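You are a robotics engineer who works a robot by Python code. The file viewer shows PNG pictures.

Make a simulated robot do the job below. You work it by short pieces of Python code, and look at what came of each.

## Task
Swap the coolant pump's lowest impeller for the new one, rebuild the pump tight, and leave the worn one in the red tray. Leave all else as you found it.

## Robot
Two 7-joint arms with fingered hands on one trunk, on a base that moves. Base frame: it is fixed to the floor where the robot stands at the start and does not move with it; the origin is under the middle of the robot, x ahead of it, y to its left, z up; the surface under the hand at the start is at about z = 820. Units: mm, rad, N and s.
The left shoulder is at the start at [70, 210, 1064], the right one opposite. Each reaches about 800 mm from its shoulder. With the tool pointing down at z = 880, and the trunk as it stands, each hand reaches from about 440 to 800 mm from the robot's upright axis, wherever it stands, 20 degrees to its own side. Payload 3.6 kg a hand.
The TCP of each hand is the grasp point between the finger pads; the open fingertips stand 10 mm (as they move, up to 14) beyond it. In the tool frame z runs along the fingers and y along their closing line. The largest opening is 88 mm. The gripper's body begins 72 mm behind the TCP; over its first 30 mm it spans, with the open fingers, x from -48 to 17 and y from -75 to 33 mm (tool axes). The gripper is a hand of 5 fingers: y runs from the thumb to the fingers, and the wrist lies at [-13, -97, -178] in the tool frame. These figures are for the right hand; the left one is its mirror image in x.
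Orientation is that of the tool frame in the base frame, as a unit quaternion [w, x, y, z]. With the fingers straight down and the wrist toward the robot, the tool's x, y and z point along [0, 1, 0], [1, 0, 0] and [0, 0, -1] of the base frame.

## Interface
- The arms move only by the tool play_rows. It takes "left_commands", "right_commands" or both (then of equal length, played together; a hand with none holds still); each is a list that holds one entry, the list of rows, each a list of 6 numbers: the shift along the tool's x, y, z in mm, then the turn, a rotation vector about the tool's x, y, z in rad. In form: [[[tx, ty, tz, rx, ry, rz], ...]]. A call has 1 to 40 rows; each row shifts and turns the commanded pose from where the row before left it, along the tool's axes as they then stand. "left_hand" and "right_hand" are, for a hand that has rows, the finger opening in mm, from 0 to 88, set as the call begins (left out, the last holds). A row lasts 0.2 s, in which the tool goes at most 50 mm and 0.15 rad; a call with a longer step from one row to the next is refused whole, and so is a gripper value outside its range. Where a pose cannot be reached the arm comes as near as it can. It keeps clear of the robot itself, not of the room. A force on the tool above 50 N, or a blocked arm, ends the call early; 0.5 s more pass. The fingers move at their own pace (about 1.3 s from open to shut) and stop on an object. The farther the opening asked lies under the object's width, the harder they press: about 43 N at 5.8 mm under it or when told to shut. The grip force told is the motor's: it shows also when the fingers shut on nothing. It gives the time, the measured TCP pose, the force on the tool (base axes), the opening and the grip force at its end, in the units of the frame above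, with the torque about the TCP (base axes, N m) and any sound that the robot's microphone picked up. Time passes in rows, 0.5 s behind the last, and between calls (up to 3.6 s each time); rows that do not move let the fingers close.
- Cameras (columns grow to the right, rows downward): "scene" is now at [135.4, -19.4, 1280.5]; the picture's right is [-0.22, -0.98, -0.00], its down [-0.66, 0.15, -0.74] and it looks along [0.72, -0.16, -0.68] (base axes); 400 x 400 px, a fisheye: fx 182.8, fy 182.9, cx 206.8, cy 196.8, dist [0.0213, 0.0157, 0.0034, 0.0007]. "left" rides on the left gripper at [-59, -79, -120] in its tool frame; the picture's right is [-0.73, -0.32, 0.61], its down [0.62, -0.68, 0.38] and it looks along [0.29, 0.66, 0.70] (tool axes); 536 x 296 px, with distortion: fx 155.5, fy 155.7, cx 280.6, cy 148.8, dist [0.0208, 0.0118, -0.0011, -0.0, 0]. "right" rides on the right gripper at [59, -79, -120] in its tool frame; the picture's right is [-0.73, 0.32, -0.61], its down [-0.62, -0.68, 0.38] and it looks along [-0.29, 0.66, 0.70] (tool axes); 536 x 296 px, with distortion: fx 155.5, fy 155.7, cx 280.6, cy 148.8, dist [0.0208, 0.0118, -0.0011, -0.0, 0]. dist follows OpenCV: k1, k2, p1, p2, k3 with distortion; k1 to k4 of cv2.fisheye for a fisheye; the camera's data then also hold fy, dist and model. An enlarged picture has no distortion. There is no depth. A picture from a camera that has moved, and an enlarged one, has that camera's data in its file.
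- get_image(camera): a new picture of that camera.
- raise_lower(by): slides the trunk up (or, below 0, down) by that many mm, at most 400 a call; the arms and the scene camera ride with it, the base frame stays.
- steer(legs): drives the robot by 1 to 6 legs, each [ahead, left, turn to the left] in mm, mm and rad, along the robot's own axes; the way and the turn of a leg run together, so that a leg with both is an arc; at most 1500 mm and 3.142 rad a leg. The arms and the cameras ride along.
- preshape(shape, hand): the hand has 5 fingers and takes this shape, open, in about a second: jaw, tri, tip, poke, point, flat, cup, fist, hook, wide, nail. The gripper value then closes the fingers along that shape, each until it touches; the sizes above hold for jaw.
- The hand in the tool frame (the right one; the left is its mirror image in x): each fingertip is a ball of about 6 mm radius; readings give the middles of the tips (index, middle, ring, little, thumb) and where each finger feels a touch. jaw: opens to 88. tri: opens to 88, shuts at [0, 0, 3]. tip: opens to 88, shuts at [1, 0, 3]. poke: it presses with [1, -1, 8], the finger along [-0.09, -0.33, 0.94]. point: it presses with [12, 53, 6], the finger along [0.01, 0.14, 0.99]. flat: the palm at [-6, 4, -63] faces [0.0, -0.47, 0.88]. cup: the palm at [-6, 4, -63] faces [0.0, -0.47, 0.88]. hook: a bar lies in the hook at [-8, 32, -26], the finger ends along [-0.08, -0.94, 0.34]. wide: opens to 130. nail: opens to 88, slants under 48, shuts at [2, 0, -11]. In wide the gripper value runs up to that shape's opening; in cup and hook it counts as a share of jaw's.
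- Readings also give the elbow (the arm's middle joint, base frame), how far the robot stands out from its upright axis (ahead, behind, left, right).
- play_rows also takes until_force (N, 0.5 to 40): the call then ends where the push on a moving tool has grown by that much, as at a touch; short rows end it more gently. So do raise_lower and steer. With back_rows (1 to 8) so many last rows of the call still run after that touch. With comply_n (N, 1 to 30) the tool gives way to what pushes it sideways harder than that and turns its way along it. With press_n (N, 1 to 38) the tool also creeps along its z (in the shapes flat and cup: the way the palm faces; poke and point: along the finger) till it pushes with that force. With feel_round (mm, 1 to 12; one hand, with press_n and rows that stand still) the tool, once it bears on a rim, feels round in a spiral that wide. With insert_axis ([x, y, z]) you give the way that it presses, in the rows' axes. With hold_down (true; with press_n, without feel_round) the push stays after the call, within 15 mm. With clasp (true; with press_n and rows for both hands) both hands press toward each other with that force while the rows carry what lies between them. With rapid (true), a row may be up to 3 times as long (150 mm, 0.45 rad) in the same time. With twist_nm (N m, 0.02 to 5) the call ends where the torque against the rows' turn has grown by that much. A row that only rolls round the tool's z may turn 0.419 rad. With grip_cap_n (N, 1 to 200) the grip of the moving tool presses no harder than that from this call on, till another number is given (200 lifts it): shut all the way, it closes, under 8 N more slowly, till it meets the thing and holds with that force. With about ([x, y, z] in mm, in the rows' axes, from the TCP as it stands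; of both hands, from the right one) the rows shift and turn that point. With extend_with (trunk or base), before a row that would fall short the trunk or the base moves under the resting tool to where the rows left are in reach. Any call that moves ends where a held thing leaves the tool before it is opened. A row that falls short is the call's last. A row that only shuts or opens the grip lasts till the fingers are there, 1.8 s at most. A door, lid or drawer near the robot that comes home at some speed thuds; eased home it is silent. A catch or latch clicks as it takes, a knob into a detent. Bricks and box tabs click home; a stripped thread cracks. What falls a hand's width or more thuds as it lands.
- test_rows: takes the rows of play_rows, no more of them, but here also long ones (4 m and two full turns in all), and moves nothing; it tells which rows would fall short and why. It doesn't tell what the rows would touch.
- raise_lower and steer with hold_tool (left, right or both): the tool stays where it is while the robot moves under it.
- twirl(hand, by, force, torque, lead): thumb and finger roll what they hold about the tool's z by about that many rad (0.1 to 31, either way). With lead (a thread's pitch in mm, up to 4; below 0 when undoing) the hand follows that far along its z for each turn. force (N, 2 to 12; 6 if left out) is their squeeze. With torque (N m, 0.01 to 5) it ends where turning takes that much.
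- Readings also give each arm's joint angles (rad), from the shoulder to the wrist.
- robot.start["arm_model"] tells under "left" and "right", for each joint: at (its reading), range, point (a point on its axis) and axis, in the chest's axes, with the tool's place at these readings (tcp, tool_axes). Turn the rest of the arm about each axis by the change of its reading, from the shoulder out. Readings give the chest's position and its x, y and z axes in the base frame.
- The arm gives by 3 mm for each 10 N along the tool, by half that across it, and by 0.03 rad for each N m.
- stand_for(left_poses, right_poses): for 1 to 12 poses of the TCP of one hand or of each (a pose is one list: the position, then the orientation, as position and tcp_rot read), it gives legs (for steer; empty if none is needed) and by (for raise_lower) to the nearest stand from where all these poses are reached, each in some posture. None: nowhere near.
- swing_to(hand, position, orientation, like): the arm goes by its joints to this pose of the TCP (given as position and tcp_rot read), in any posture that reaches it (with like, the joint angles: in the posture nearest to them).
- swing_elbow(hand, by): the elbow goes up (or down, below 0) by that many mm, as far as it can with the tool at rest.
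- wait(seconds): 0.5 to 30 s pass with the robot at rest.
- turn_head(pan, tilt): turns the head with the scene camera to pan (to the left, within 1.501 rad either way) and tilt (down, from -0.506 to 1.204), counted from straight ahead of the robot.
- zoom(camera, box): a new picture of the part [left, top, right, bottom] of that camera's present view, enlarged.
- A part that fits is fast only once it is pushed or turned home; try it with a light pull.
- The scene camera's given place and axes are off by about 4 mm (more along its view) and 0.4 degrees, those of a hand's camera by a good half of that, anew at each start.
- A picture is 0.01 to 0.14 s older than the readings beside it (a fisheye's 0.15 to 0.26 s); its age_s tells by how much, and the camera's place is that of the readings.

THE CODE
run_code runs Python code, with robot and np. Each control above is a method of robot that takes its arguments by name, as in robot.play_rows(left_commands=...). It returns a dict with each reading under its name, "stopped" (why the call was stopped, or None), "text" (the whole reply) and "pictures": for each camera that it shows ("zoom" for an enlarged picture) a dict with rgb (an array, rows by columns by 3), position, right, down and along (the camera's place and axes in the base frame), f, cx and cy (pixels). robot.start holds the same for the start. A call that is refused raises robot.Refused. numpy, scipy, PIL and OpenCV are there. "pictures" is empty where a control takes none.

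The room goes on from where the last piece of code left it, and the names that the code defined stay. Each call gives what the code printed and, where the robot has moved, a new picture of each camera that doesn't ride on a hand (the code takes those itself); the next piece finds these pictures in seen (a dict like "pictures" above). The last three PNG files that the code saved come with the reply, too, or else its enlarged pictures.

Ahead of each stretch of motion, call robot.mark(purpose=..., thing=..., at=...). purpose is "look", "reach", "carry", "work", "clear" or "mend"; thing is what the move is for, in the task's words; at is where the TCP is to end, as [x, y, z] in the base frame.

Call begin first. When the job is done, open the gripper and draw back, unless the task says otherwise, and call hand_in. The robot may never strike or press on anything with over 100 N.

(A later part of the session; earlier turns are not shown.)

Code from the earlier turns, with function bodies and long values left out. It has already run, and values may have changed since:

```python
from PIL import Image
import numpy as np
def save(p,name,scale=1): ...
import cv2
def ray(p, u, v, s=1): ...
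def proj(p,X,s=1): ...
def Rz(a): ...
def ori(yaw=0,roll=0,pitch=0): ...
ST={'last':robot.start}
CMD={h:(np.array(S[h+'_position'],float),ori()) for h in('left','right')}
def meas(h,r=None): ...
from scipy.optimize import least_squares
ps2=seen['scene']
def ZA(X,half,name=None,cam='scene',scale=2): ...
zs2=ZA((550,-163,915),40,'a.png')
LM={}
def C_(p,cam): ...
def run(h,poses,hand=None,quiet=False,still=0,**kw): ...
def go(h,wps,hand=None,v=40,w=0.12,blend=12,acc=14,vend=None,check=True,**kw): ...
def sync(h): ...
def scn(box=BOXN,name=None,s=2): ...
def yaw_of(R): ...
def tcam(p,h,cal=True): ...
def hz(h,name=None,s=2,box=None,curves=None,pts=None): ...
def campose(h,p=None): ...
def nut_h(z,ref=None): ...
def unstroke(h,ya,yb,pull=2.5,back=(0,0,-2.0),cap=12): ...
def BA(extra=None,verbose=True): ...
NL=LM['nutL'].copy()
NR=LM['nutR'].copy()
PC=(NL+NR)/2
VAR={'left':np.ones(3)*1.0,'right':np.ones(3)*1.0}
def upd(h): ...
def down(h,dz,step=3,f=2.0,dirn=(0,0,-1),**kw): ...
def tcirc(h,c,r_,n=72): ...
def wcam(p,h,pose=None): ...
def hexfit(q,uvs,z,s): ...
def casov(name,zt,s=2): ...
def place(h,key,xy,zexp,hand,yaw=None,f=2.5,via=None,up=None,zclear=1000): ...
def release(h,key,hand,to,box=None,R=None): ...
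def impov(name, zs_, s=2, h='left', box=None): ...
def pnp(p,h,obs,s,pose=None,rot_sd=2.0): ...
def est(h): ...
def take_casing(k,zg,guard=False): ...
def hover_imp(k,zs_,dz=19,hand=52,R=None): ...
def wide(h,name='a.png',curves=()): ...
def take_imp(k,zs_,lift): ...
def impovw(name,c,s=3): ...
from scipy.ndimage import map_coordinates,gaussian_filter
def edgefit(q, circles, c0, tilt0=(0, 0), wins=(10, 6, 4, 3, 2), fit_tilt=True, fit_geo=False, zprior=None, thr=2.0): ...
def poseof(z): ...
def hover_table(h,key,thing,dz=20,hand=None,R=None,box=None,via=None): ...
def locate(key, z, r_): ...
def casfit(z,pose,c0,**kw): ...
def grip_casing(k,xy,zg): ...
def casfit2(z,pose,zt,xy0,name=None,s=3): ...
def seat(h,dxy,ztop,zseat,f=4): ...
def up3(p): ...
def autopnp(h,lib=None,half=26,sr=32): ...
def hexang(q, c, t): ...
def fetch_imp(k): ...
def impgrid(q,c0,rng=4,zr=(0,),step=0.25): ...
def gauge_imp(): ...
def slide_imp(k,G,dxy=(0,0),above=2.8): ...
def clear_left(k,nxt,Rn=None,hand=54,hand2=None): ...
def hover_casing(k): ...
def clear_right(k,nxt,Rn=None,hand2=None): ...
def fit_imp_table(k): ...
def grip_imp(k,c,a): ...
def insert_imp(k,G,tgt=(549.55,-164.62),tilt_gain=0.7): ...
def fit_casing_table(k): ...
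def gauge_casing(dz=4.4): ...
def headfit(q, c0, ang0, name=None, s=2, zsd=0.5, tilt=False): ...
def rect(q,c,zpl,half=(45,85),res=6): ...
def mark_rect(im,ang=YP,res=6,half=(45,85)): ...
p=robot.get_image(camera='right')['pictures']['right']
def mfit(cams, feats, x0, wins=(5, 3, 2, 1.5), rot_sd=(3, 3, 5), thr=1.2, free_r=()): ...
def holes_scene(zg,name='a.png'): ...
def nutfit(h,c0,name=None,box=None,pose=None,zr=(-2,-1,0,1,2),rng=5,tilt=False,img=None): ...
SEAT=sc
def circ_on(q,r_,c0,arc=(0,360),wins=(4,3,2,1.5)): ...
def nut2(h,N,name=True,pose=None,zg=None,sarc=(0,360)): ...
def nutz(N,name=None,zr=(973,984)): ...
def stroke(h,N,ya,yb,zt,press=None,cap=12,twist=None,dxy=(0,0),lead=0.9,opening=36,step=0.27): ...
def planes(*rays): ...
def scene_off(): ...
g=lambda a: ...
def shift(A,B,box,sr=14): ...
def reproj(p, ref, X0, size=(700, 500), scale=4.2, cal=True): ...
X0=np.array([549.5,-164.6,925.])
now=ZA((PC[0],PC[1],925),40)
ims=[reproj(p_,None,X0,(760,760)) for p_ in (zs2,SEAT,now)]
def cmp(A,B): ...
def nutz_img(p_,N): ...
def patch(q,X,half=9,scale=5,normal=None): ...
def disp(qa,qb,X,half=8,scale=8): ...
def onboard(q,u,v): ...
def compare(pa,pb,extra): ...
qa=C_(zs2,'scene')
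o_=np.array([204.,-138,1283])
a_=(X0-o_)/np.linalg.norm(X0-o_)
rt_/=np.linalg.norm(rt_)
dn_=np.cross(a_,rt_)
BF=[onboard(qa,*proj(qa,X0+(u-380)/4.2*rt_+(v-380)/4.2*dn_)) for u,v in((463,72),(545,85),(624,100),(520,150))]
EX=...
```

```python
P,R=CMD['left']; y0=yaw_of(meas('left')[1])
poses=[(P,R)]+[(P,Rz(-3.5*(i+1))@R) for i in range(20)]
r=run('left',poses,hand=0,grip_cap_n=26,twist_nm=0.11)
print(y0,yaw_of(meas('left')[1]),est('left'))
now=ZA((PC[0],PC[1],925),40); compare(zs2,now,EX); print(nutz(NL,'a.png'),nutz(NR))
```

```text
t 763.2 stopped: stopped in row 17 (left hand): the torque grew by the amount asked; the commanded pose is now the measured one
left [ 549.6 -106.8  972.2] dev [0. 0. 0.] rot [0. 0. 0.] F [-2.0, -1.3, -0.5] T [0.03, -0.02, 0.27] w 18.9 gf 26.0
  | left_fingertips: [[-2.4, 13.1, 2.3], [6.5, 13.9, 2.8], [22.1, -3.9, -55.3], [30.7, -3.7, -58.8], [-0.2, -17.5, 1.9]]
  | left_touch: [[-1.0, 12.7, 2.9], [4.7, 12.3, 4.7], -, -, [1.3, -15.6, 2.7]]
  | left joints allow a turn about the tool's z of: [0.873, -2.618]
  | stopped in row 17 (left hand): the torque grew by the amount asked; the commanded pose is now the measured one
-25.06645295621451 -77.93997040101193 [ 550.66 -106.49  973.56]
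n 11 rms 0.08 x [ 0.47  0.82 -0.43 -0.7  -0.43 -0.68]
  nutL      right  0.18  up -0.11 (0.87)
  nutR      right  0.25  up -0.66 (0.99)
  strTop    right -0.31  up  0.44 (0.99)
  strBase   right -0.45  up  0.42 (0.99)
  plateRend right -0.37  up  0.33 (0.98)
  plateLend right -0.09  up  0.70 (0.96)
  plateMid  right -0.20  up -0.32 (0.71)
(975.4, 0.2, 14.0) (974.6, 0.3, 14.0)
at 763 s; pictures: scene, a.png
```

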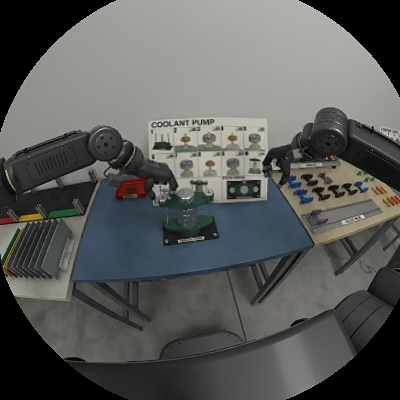

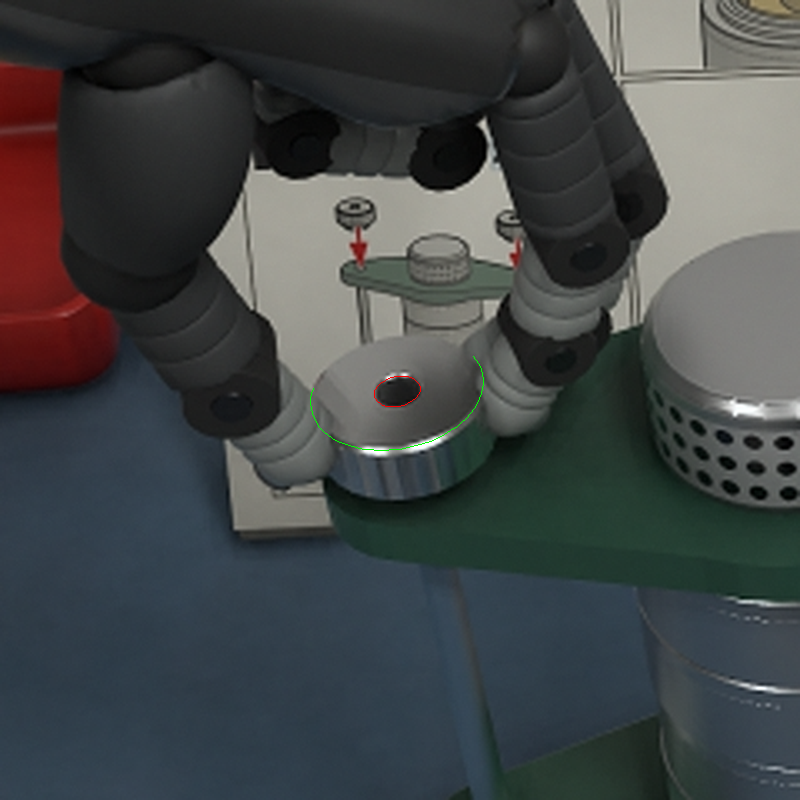

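```python
P,R=CMD['left']; y0=yaw_of(meas('left')[1])
poses=[(P,Rz(-3*(i+1))@R) for i in range(10)]
r=run('left',poses,twist_nm=0.08)
print(y0,yaw_of(meas('left')[1]),est('left'))
now=ZA((PC[0],PC[1],925),40); compare(zs2,now,EX); print(nutz(NL,'a.png'),nutz(NR))
```

```text
t 765.8 stopped: None
left [ 545.8 -105.3  974. ] dev [-3.8  1.5  1.8] rot [-0.1  0.3 -0.2] F [-10.7, 4.6, 1.2] T [0.15, 0.02, 0.11] w 11.2 gf 26.2
  | left_fingertips: [[-8.1, 8.5, 2.9], [9.1, 14.1, 2.9], [22.1, -3.9, -55.3], [30.7, -3.7, -58.8], [-4.5, -12.9, 1.5]]
  | left_touch: [[-6.3, 6.1, 3.2], [8.6, 10.7, 3.5], -, -, [-2.1, -13.1, 5.0]]
  | left joints allow a turn about the tool's z of: [0.349, -3.142]
-77.93997040101193 -108.18886669397297 [ 547.24 -104.38  975.53]
n 11 rms 0.09 x [ 0.03  0.99 -0.09 -0.88 -0.22 -0.64]
  nutL      right  0.23  up  0.06 (0.97)
  nutR      right  0.12  up -0.49 (0.99)
  strTop    right -0.36  up  0.30 (0.99)
  strBase   right -0.37  up  0.48 (0.99)
  plateRend right -0.52  up -0.15 (0.99)
  plateLend right -0.04  up  0.57 (0.96)
  plateMid  right -0.12  up -0.42 (0.68)
(975.3, 0.3, 14.0) (974.75, 0.4, 14.0)
at 766 s; pictures: scene, a.png
```

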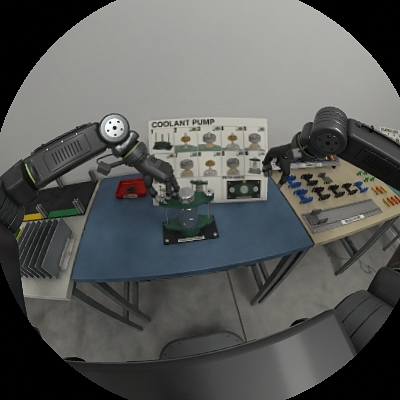

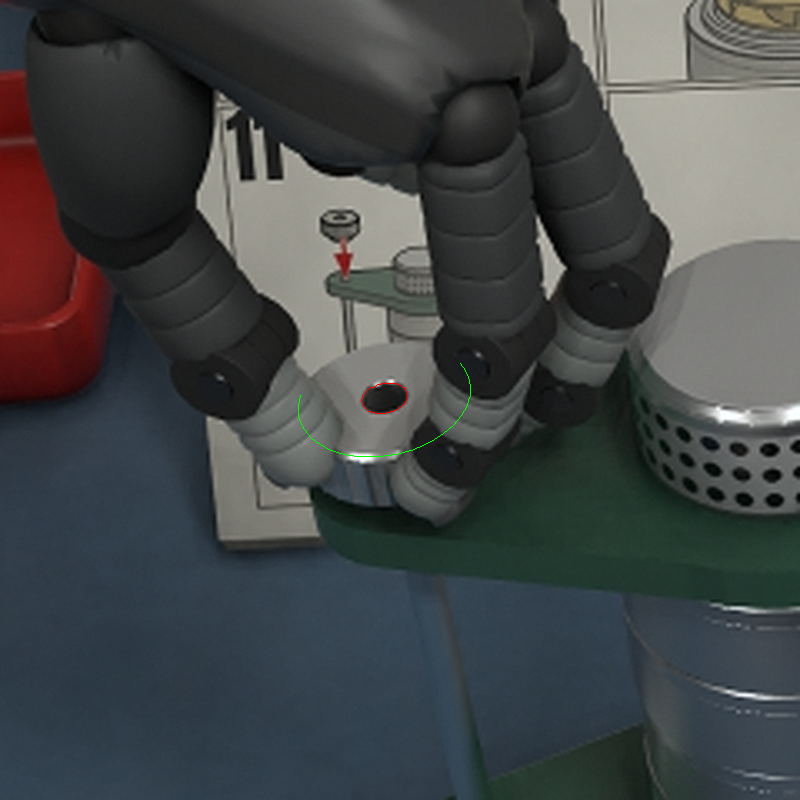

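```python
print([l for l in ST['last']['text'].split('\n') if any(k in l.lower() for k in('sound','heard','crack','click'))], [k for k in ST['last'] if 'sound' in k])
robot.mark(purpose="mend",thing="left thumb nut",at=[NL[0],NL[1],973.8])
r=run('left',[],hand=38,still=2,quiet=True); e=est('left'); print(e,r['left_force'],r['left_touch'])
CMD['left']=(e,ori(yaw_of(meas('left')[1]))); VAR['left'][:]=0.6
r=go('left',[((552.4,-104.4,974.6),ori(-30))],w=0.14,quiet=True); print(upd('left'),CMD['left'][0],r['left_force'])
c,ql=nutfit('left',[NL[0],NL[1],976],'a.png',zr=(0,),rng=4); print(c)
sc=ZA((NL[0],NL[1],978),10,'b.png')
```

```text
[] []
[ 547.13 -105.44  978.21] [-0.7, 2.5, 8.5] [None, [10.5, 39.9, -1.9], None, None, None]
[ 3.97 -0.01 -2.86] [ 554.63 -104.41  972.99] [0.5, -0.2, 0.5]
[ 552.36 -105.01  976.  ]
at 771 s; pictures: scene, a.png, b.png
```

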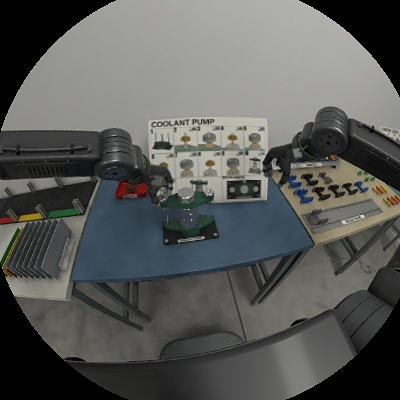

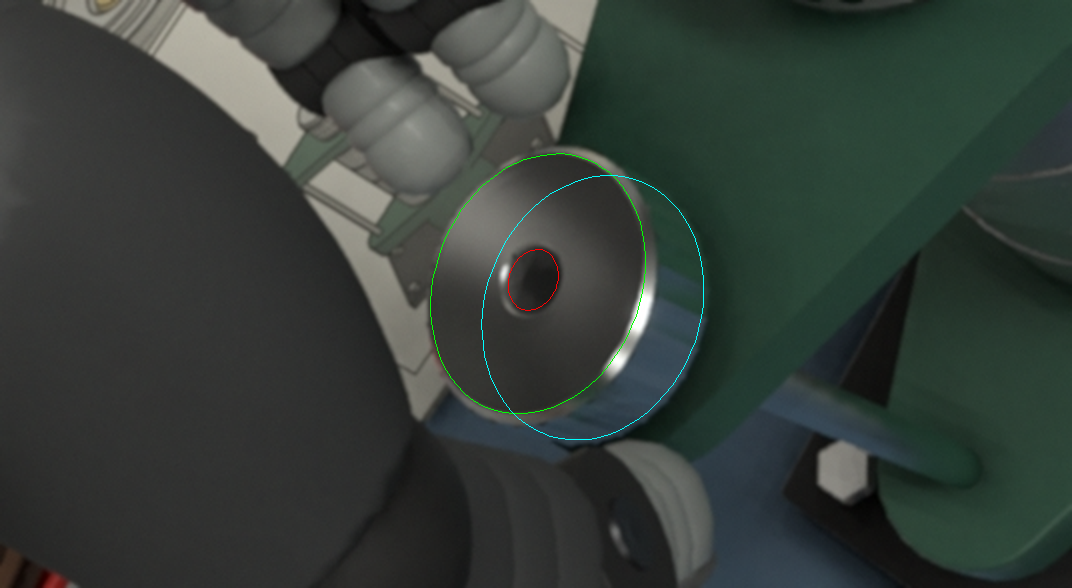

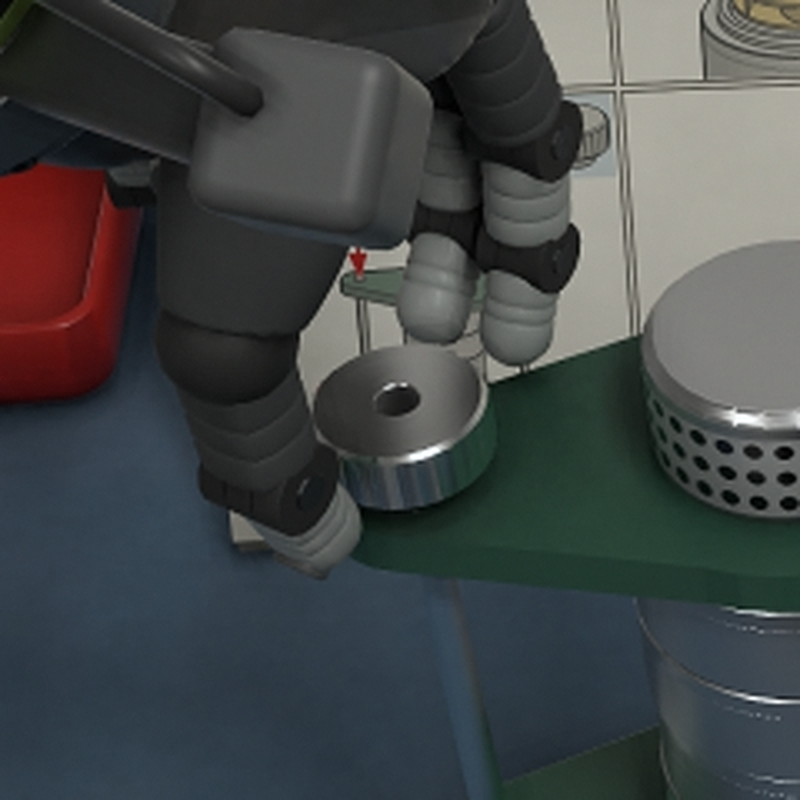

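```python
P,R=CMD['left']
r=run('left',[(P+[-1.1,-0.2,0.7],R),(P+[-2.0,-0.4,1.3],R)],quiet=True)
robot.mark(purpose="work",thing="left thumb nut",at=[NL[0],NL[1],973.8])
r=run('left',[],hand=0,still=2,grip_cap_n=20,quiet=True); print(r['left_mean force'],r['left_torque'],r['left_fingertips'])
P,R=CMD['left']; y0=yaw_of(meas('left')[1])
r=run('left',[(P,Rz(-2.5*(i+1))@R) for i in range(14)],twist_nm=0.2)
print(y0,yaw_of(meas('left')[1]),est('left'))
now=ZA((PC[0],PC[1],925),40); compare(zs2,now,EX)
```

```text
[0.21, -0.46, -0.15] [-0.02, 0.02, -0.03] [[-9.0, 12.9, 3.8], [7.9, 12.4, 3.4], [20.5, -5.5, -49.9], [30.3, -6.0, -55.3], [0.5, -19.4, 1.6]]
t 775.7 stopped: stopped in row 7 (left hand): the torque grew by the amount asked; the commanded pose is now the measured one
left [ 554.1 -104.4  970.5] dev [0. 0. 0.] rot [0. 0. 0.] F [0.4, 0.6, 0.0] T [-0.01, -0.02, 0.17] w 14.9 gf 20.1
  | left_fingertips: [[-10.0, 13.0, 3.9], [8.2, 11.8, 0.9], [20.2, -4.1, -55.4], [31.1, -5.2, -59.9], [-2.8, -18.6, 2.6]]
  | left_touch: [[-8.6, 10.1, 3.9], [5.9, 8.4, 1.9], -, -, [-2.3, -15.3, 1.8]]
  | left joints allow a turn about the tool's z of: [1.571, -1.92]
  | stopped in row 7 (left hand): the torque grew by the amount asked; the commanded pose is now the measured one
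-29.84171999939955 -44.61081042615491 [ 555.11 -104.47  972.22]
n 11 rms 0.04 x [ 0.34 -0.03 -0.37 -0.08 -0.38  0.42]
  nutL      right  0.04  up -0.16 (0.72)
  nutR      right  0.08  up -0.66 (0.98)
  strTop    right -0.51  up  0.33 (0.99)
  strBase   right -0.51  up  0.31 (0.99)
  plateRend right -0.53  up -0.03 (0.98)
  plateLend right -0.10  up  0.67 (0.97)
  plateMid  right -0.52  up -0.43 (0.70)
at 776 s; pictures: scene, 1108_zoom.png
```

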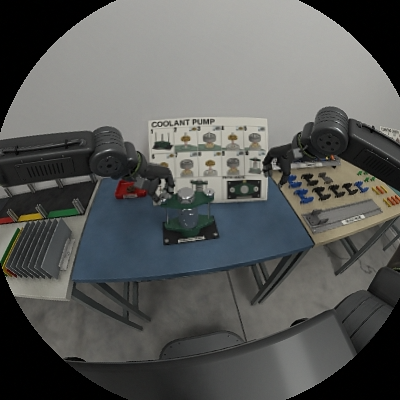

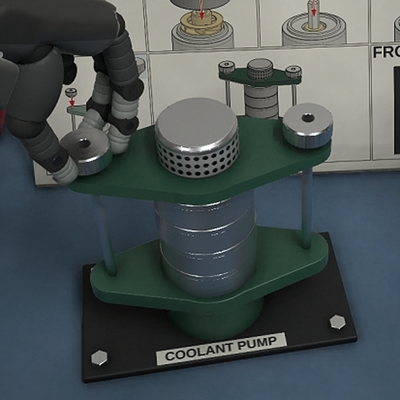

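```python
robot.mark(purpose="clear",thing="left thumb nut",at=[490,70,1030])
r=run('left',[],hand=40,still=2,quiet=True); print(r['left_force'],r['left_touch'])
CMD['left']=(est('left'),ori(yaw_of(meas('left')[1]))); P,R=CMD['left']
r=go('left',[((P[0],P[1],1008),R),((P[0]-6,-70,1022),R),((490,70,1030),ori(0))],blend=12)
now=ZA((PC[0],PC[1],925),40); compare(zs2,now,EX)
Image.fromarray(np.clip(np.concatenate([reproj(zs2,None,X0,(760,760)),reproj(now,None,X0,(760,760))],1),0,255).astype(np.uint8)).save('a.png')
p=robot.get_image(camera='scene')['pictures']['scene']
Image.fromarray(np.concatenate([np.asarray(ps2['rgb'])[90:310],np.asarray(p['rgb'])[90:310]],0).astype(np.uint8)).resize((1400,1540),Image.LANCZOS).save('b.png')
save(robot.zoom(camera='scene',box=[107,163,157,213])['pictures']['zoom'],'c.png',2)
```

```text
Traceback (most recent call last):
  File "code165", line 3, in <module>
    r=run('left',[],hand=40,still=2,quiet=True); print(r['left_force'],r['left_touch'])
                                                                       ~^^^^^^^^^^^^^^
KeyError: 'left_touch'
at 778 s; pictures: scene
```

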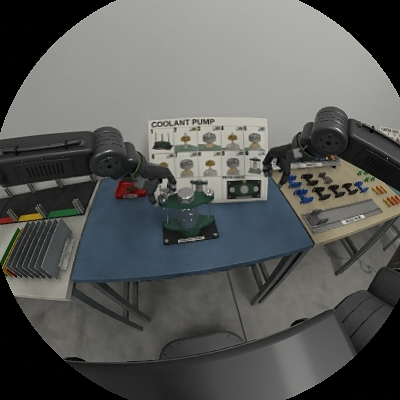

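```python
print(ST['last']['left_force'],ST['last']['left_grip_width'])
CMD['left']=(est('left'),ori(yaw_of(meas('left')[1]))); P,R=CMD['left']
r=go('left',[((P[0],P[1],1008),R),((P[0]-6,-70,1022),R),((490,70,1030),ori(0))],blend=12)
now=ZA((PC[0],PC[1],925),40); compare(zs2,now,EX)
Image.fromarray(np.clip(np.concatenate([reproj(zs2,None,X0,(760,760)),reproj(now,None,X0,(760,760))],1),0,255).astype(np.uint8)).save('a.png')
p=robot.get_image(camera='scene')['pictures']['scene']
Image.fromarray(np.concatenate([np.asarray(ps2['rgb'])[90:310],np.asarray(p['rgb'])[90:310]],0).astype(np.uint8)).resize((1400,1540),Image.LANCZOS).save('b.png')
save(robot.zoom(camera='scene',box=[107,163,157,213])['pictures']['zoom'],'c.png',2)
```

```text
[-0.5, -0.2, -1.4] 40.6
t 780.6 stopped: None
left [ 489.8   70.2 1029. ] dev [-0.2  0.2 -1. ] rot [0.2 0.  0.2] F [0.7, 0.5, -1.0] T [0.0, 0.02, -0.03] w 40.7 gf 0.0
  | left_fingertips: [[-8.5, 26.1, 2.7], [8.1, 25.7, 3.8], [21.3, -5.5, -45.9], [30.3, -7.1, -51.6], [0.8, -26.6, 1.9]]
  | left joints allow a turn about the tool's z of: [2.094, -1.222]
n 11 rms 0.05 x [ 0.81 -1.26 -0.19  1.59  0.3   1.16]
  nutL      right -0.17  up  0.01 (0.99)
  nutR      right -0.15  up -0.50 (0.99)
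  strTop    right -0.71  up  0.29 (0.99)
  strBase   right -0.68  up  0.27 (0.99)
  plateRend right -0.72  up -0.04 (0.99)
  plateLend right -0.66  up  0.85 (0.98)
  plateMid  right -0.56  up -0.49 (0.66)
at 781 s; pictures: scene, a.png, b.png, c.png
```

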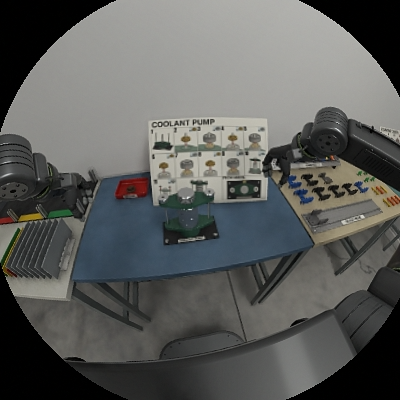

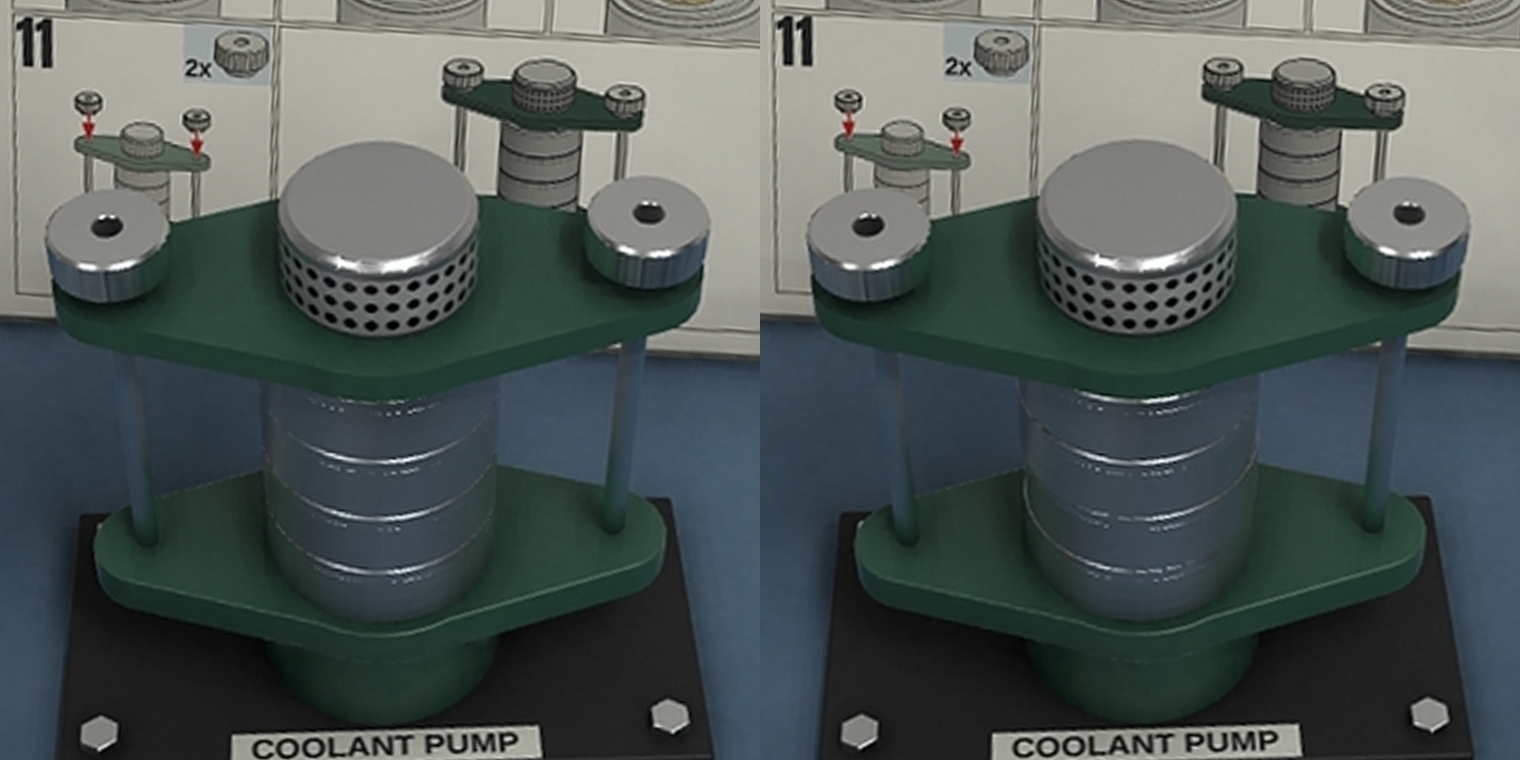

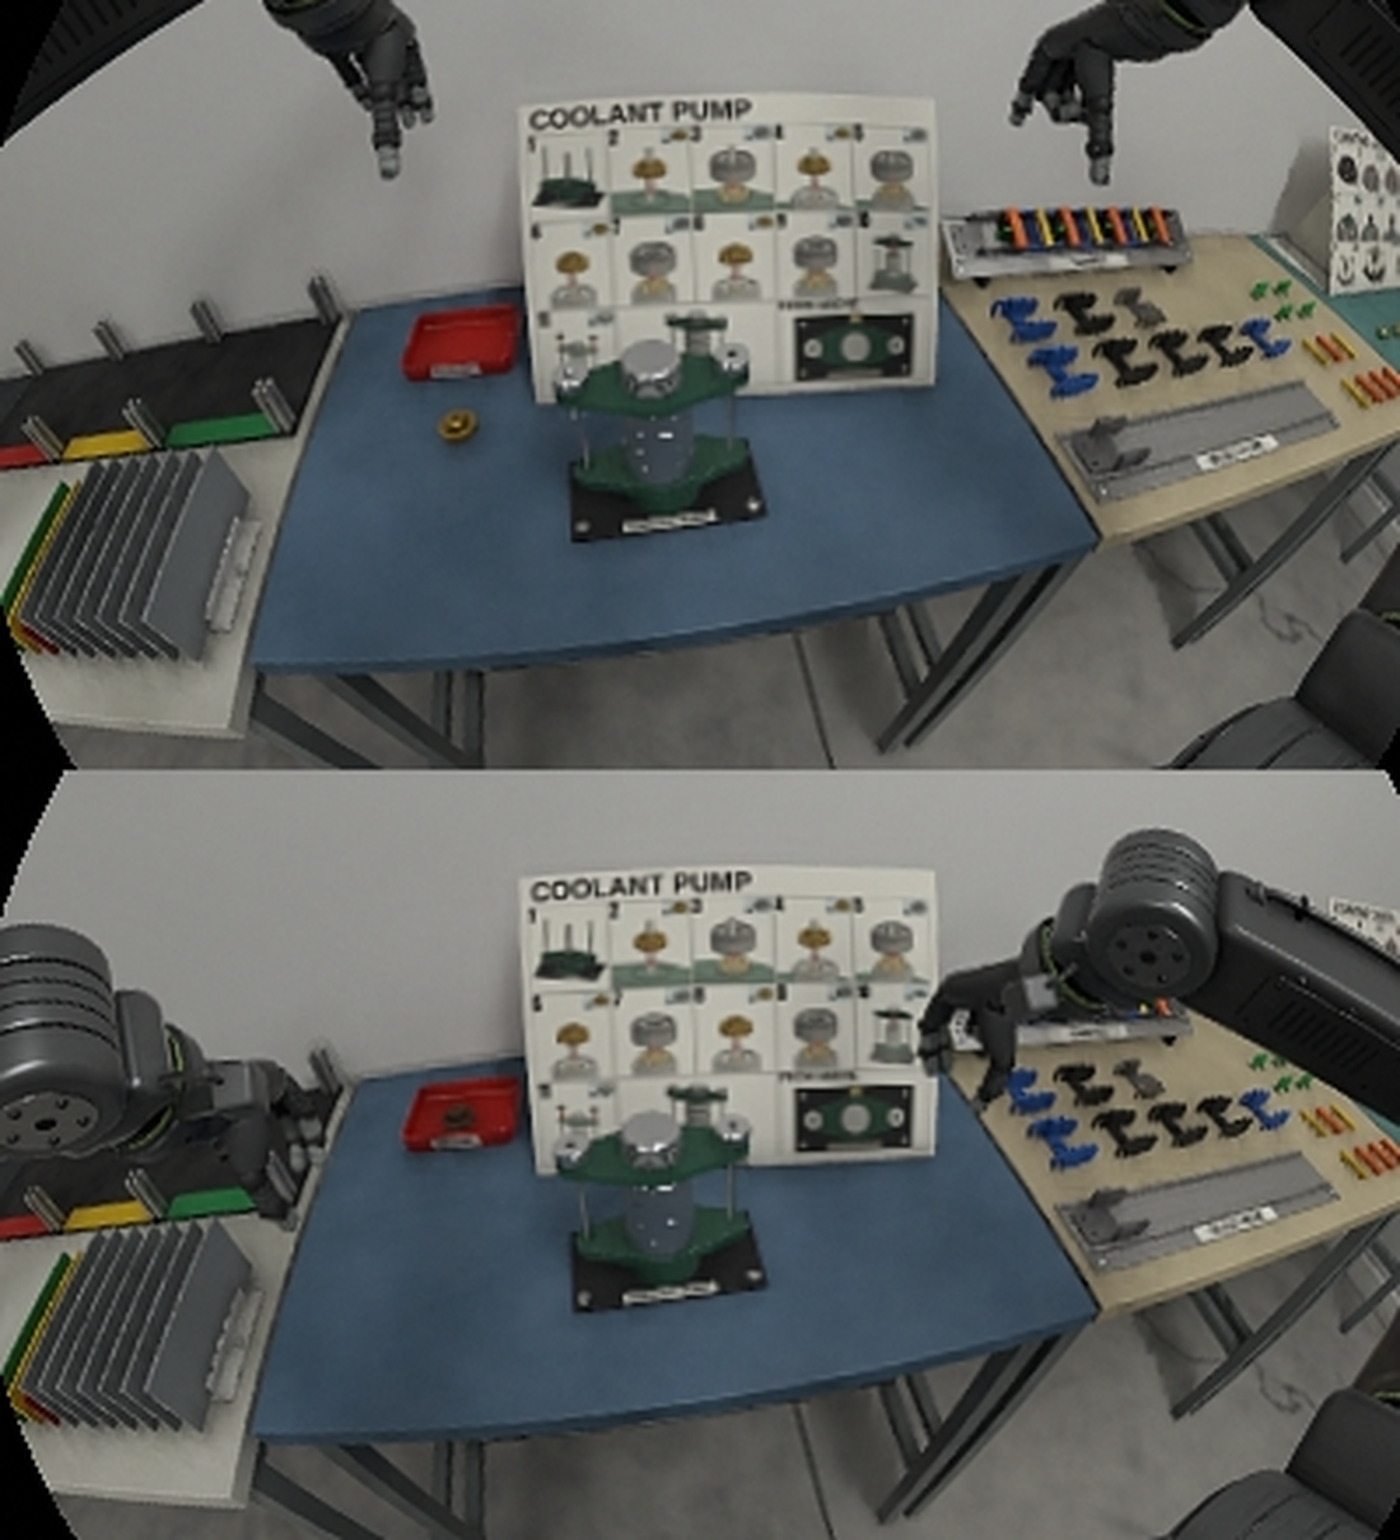

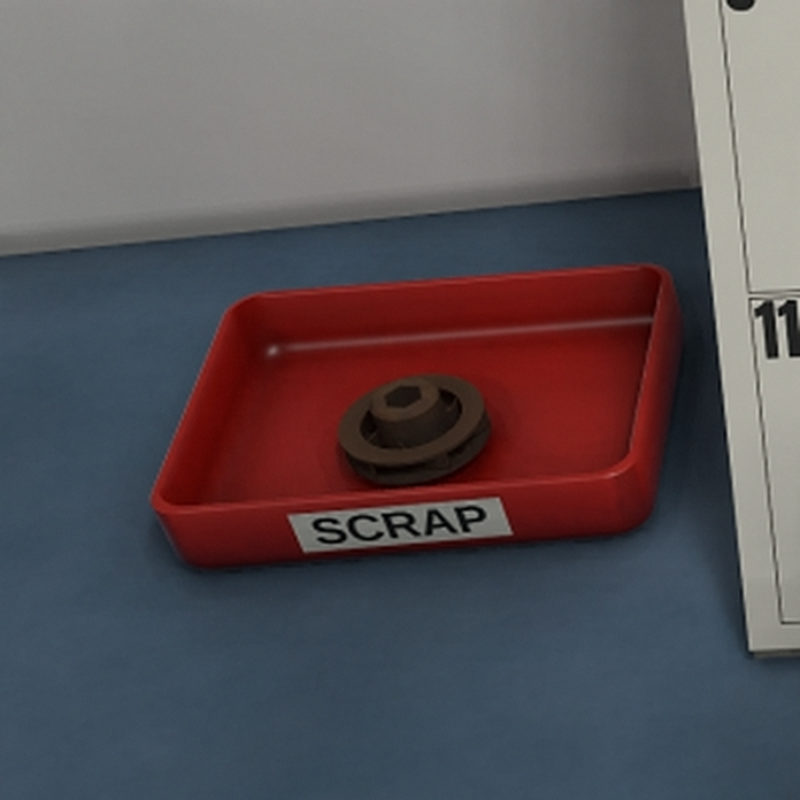

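Request:
hand_in()

```text
Handed in.
```

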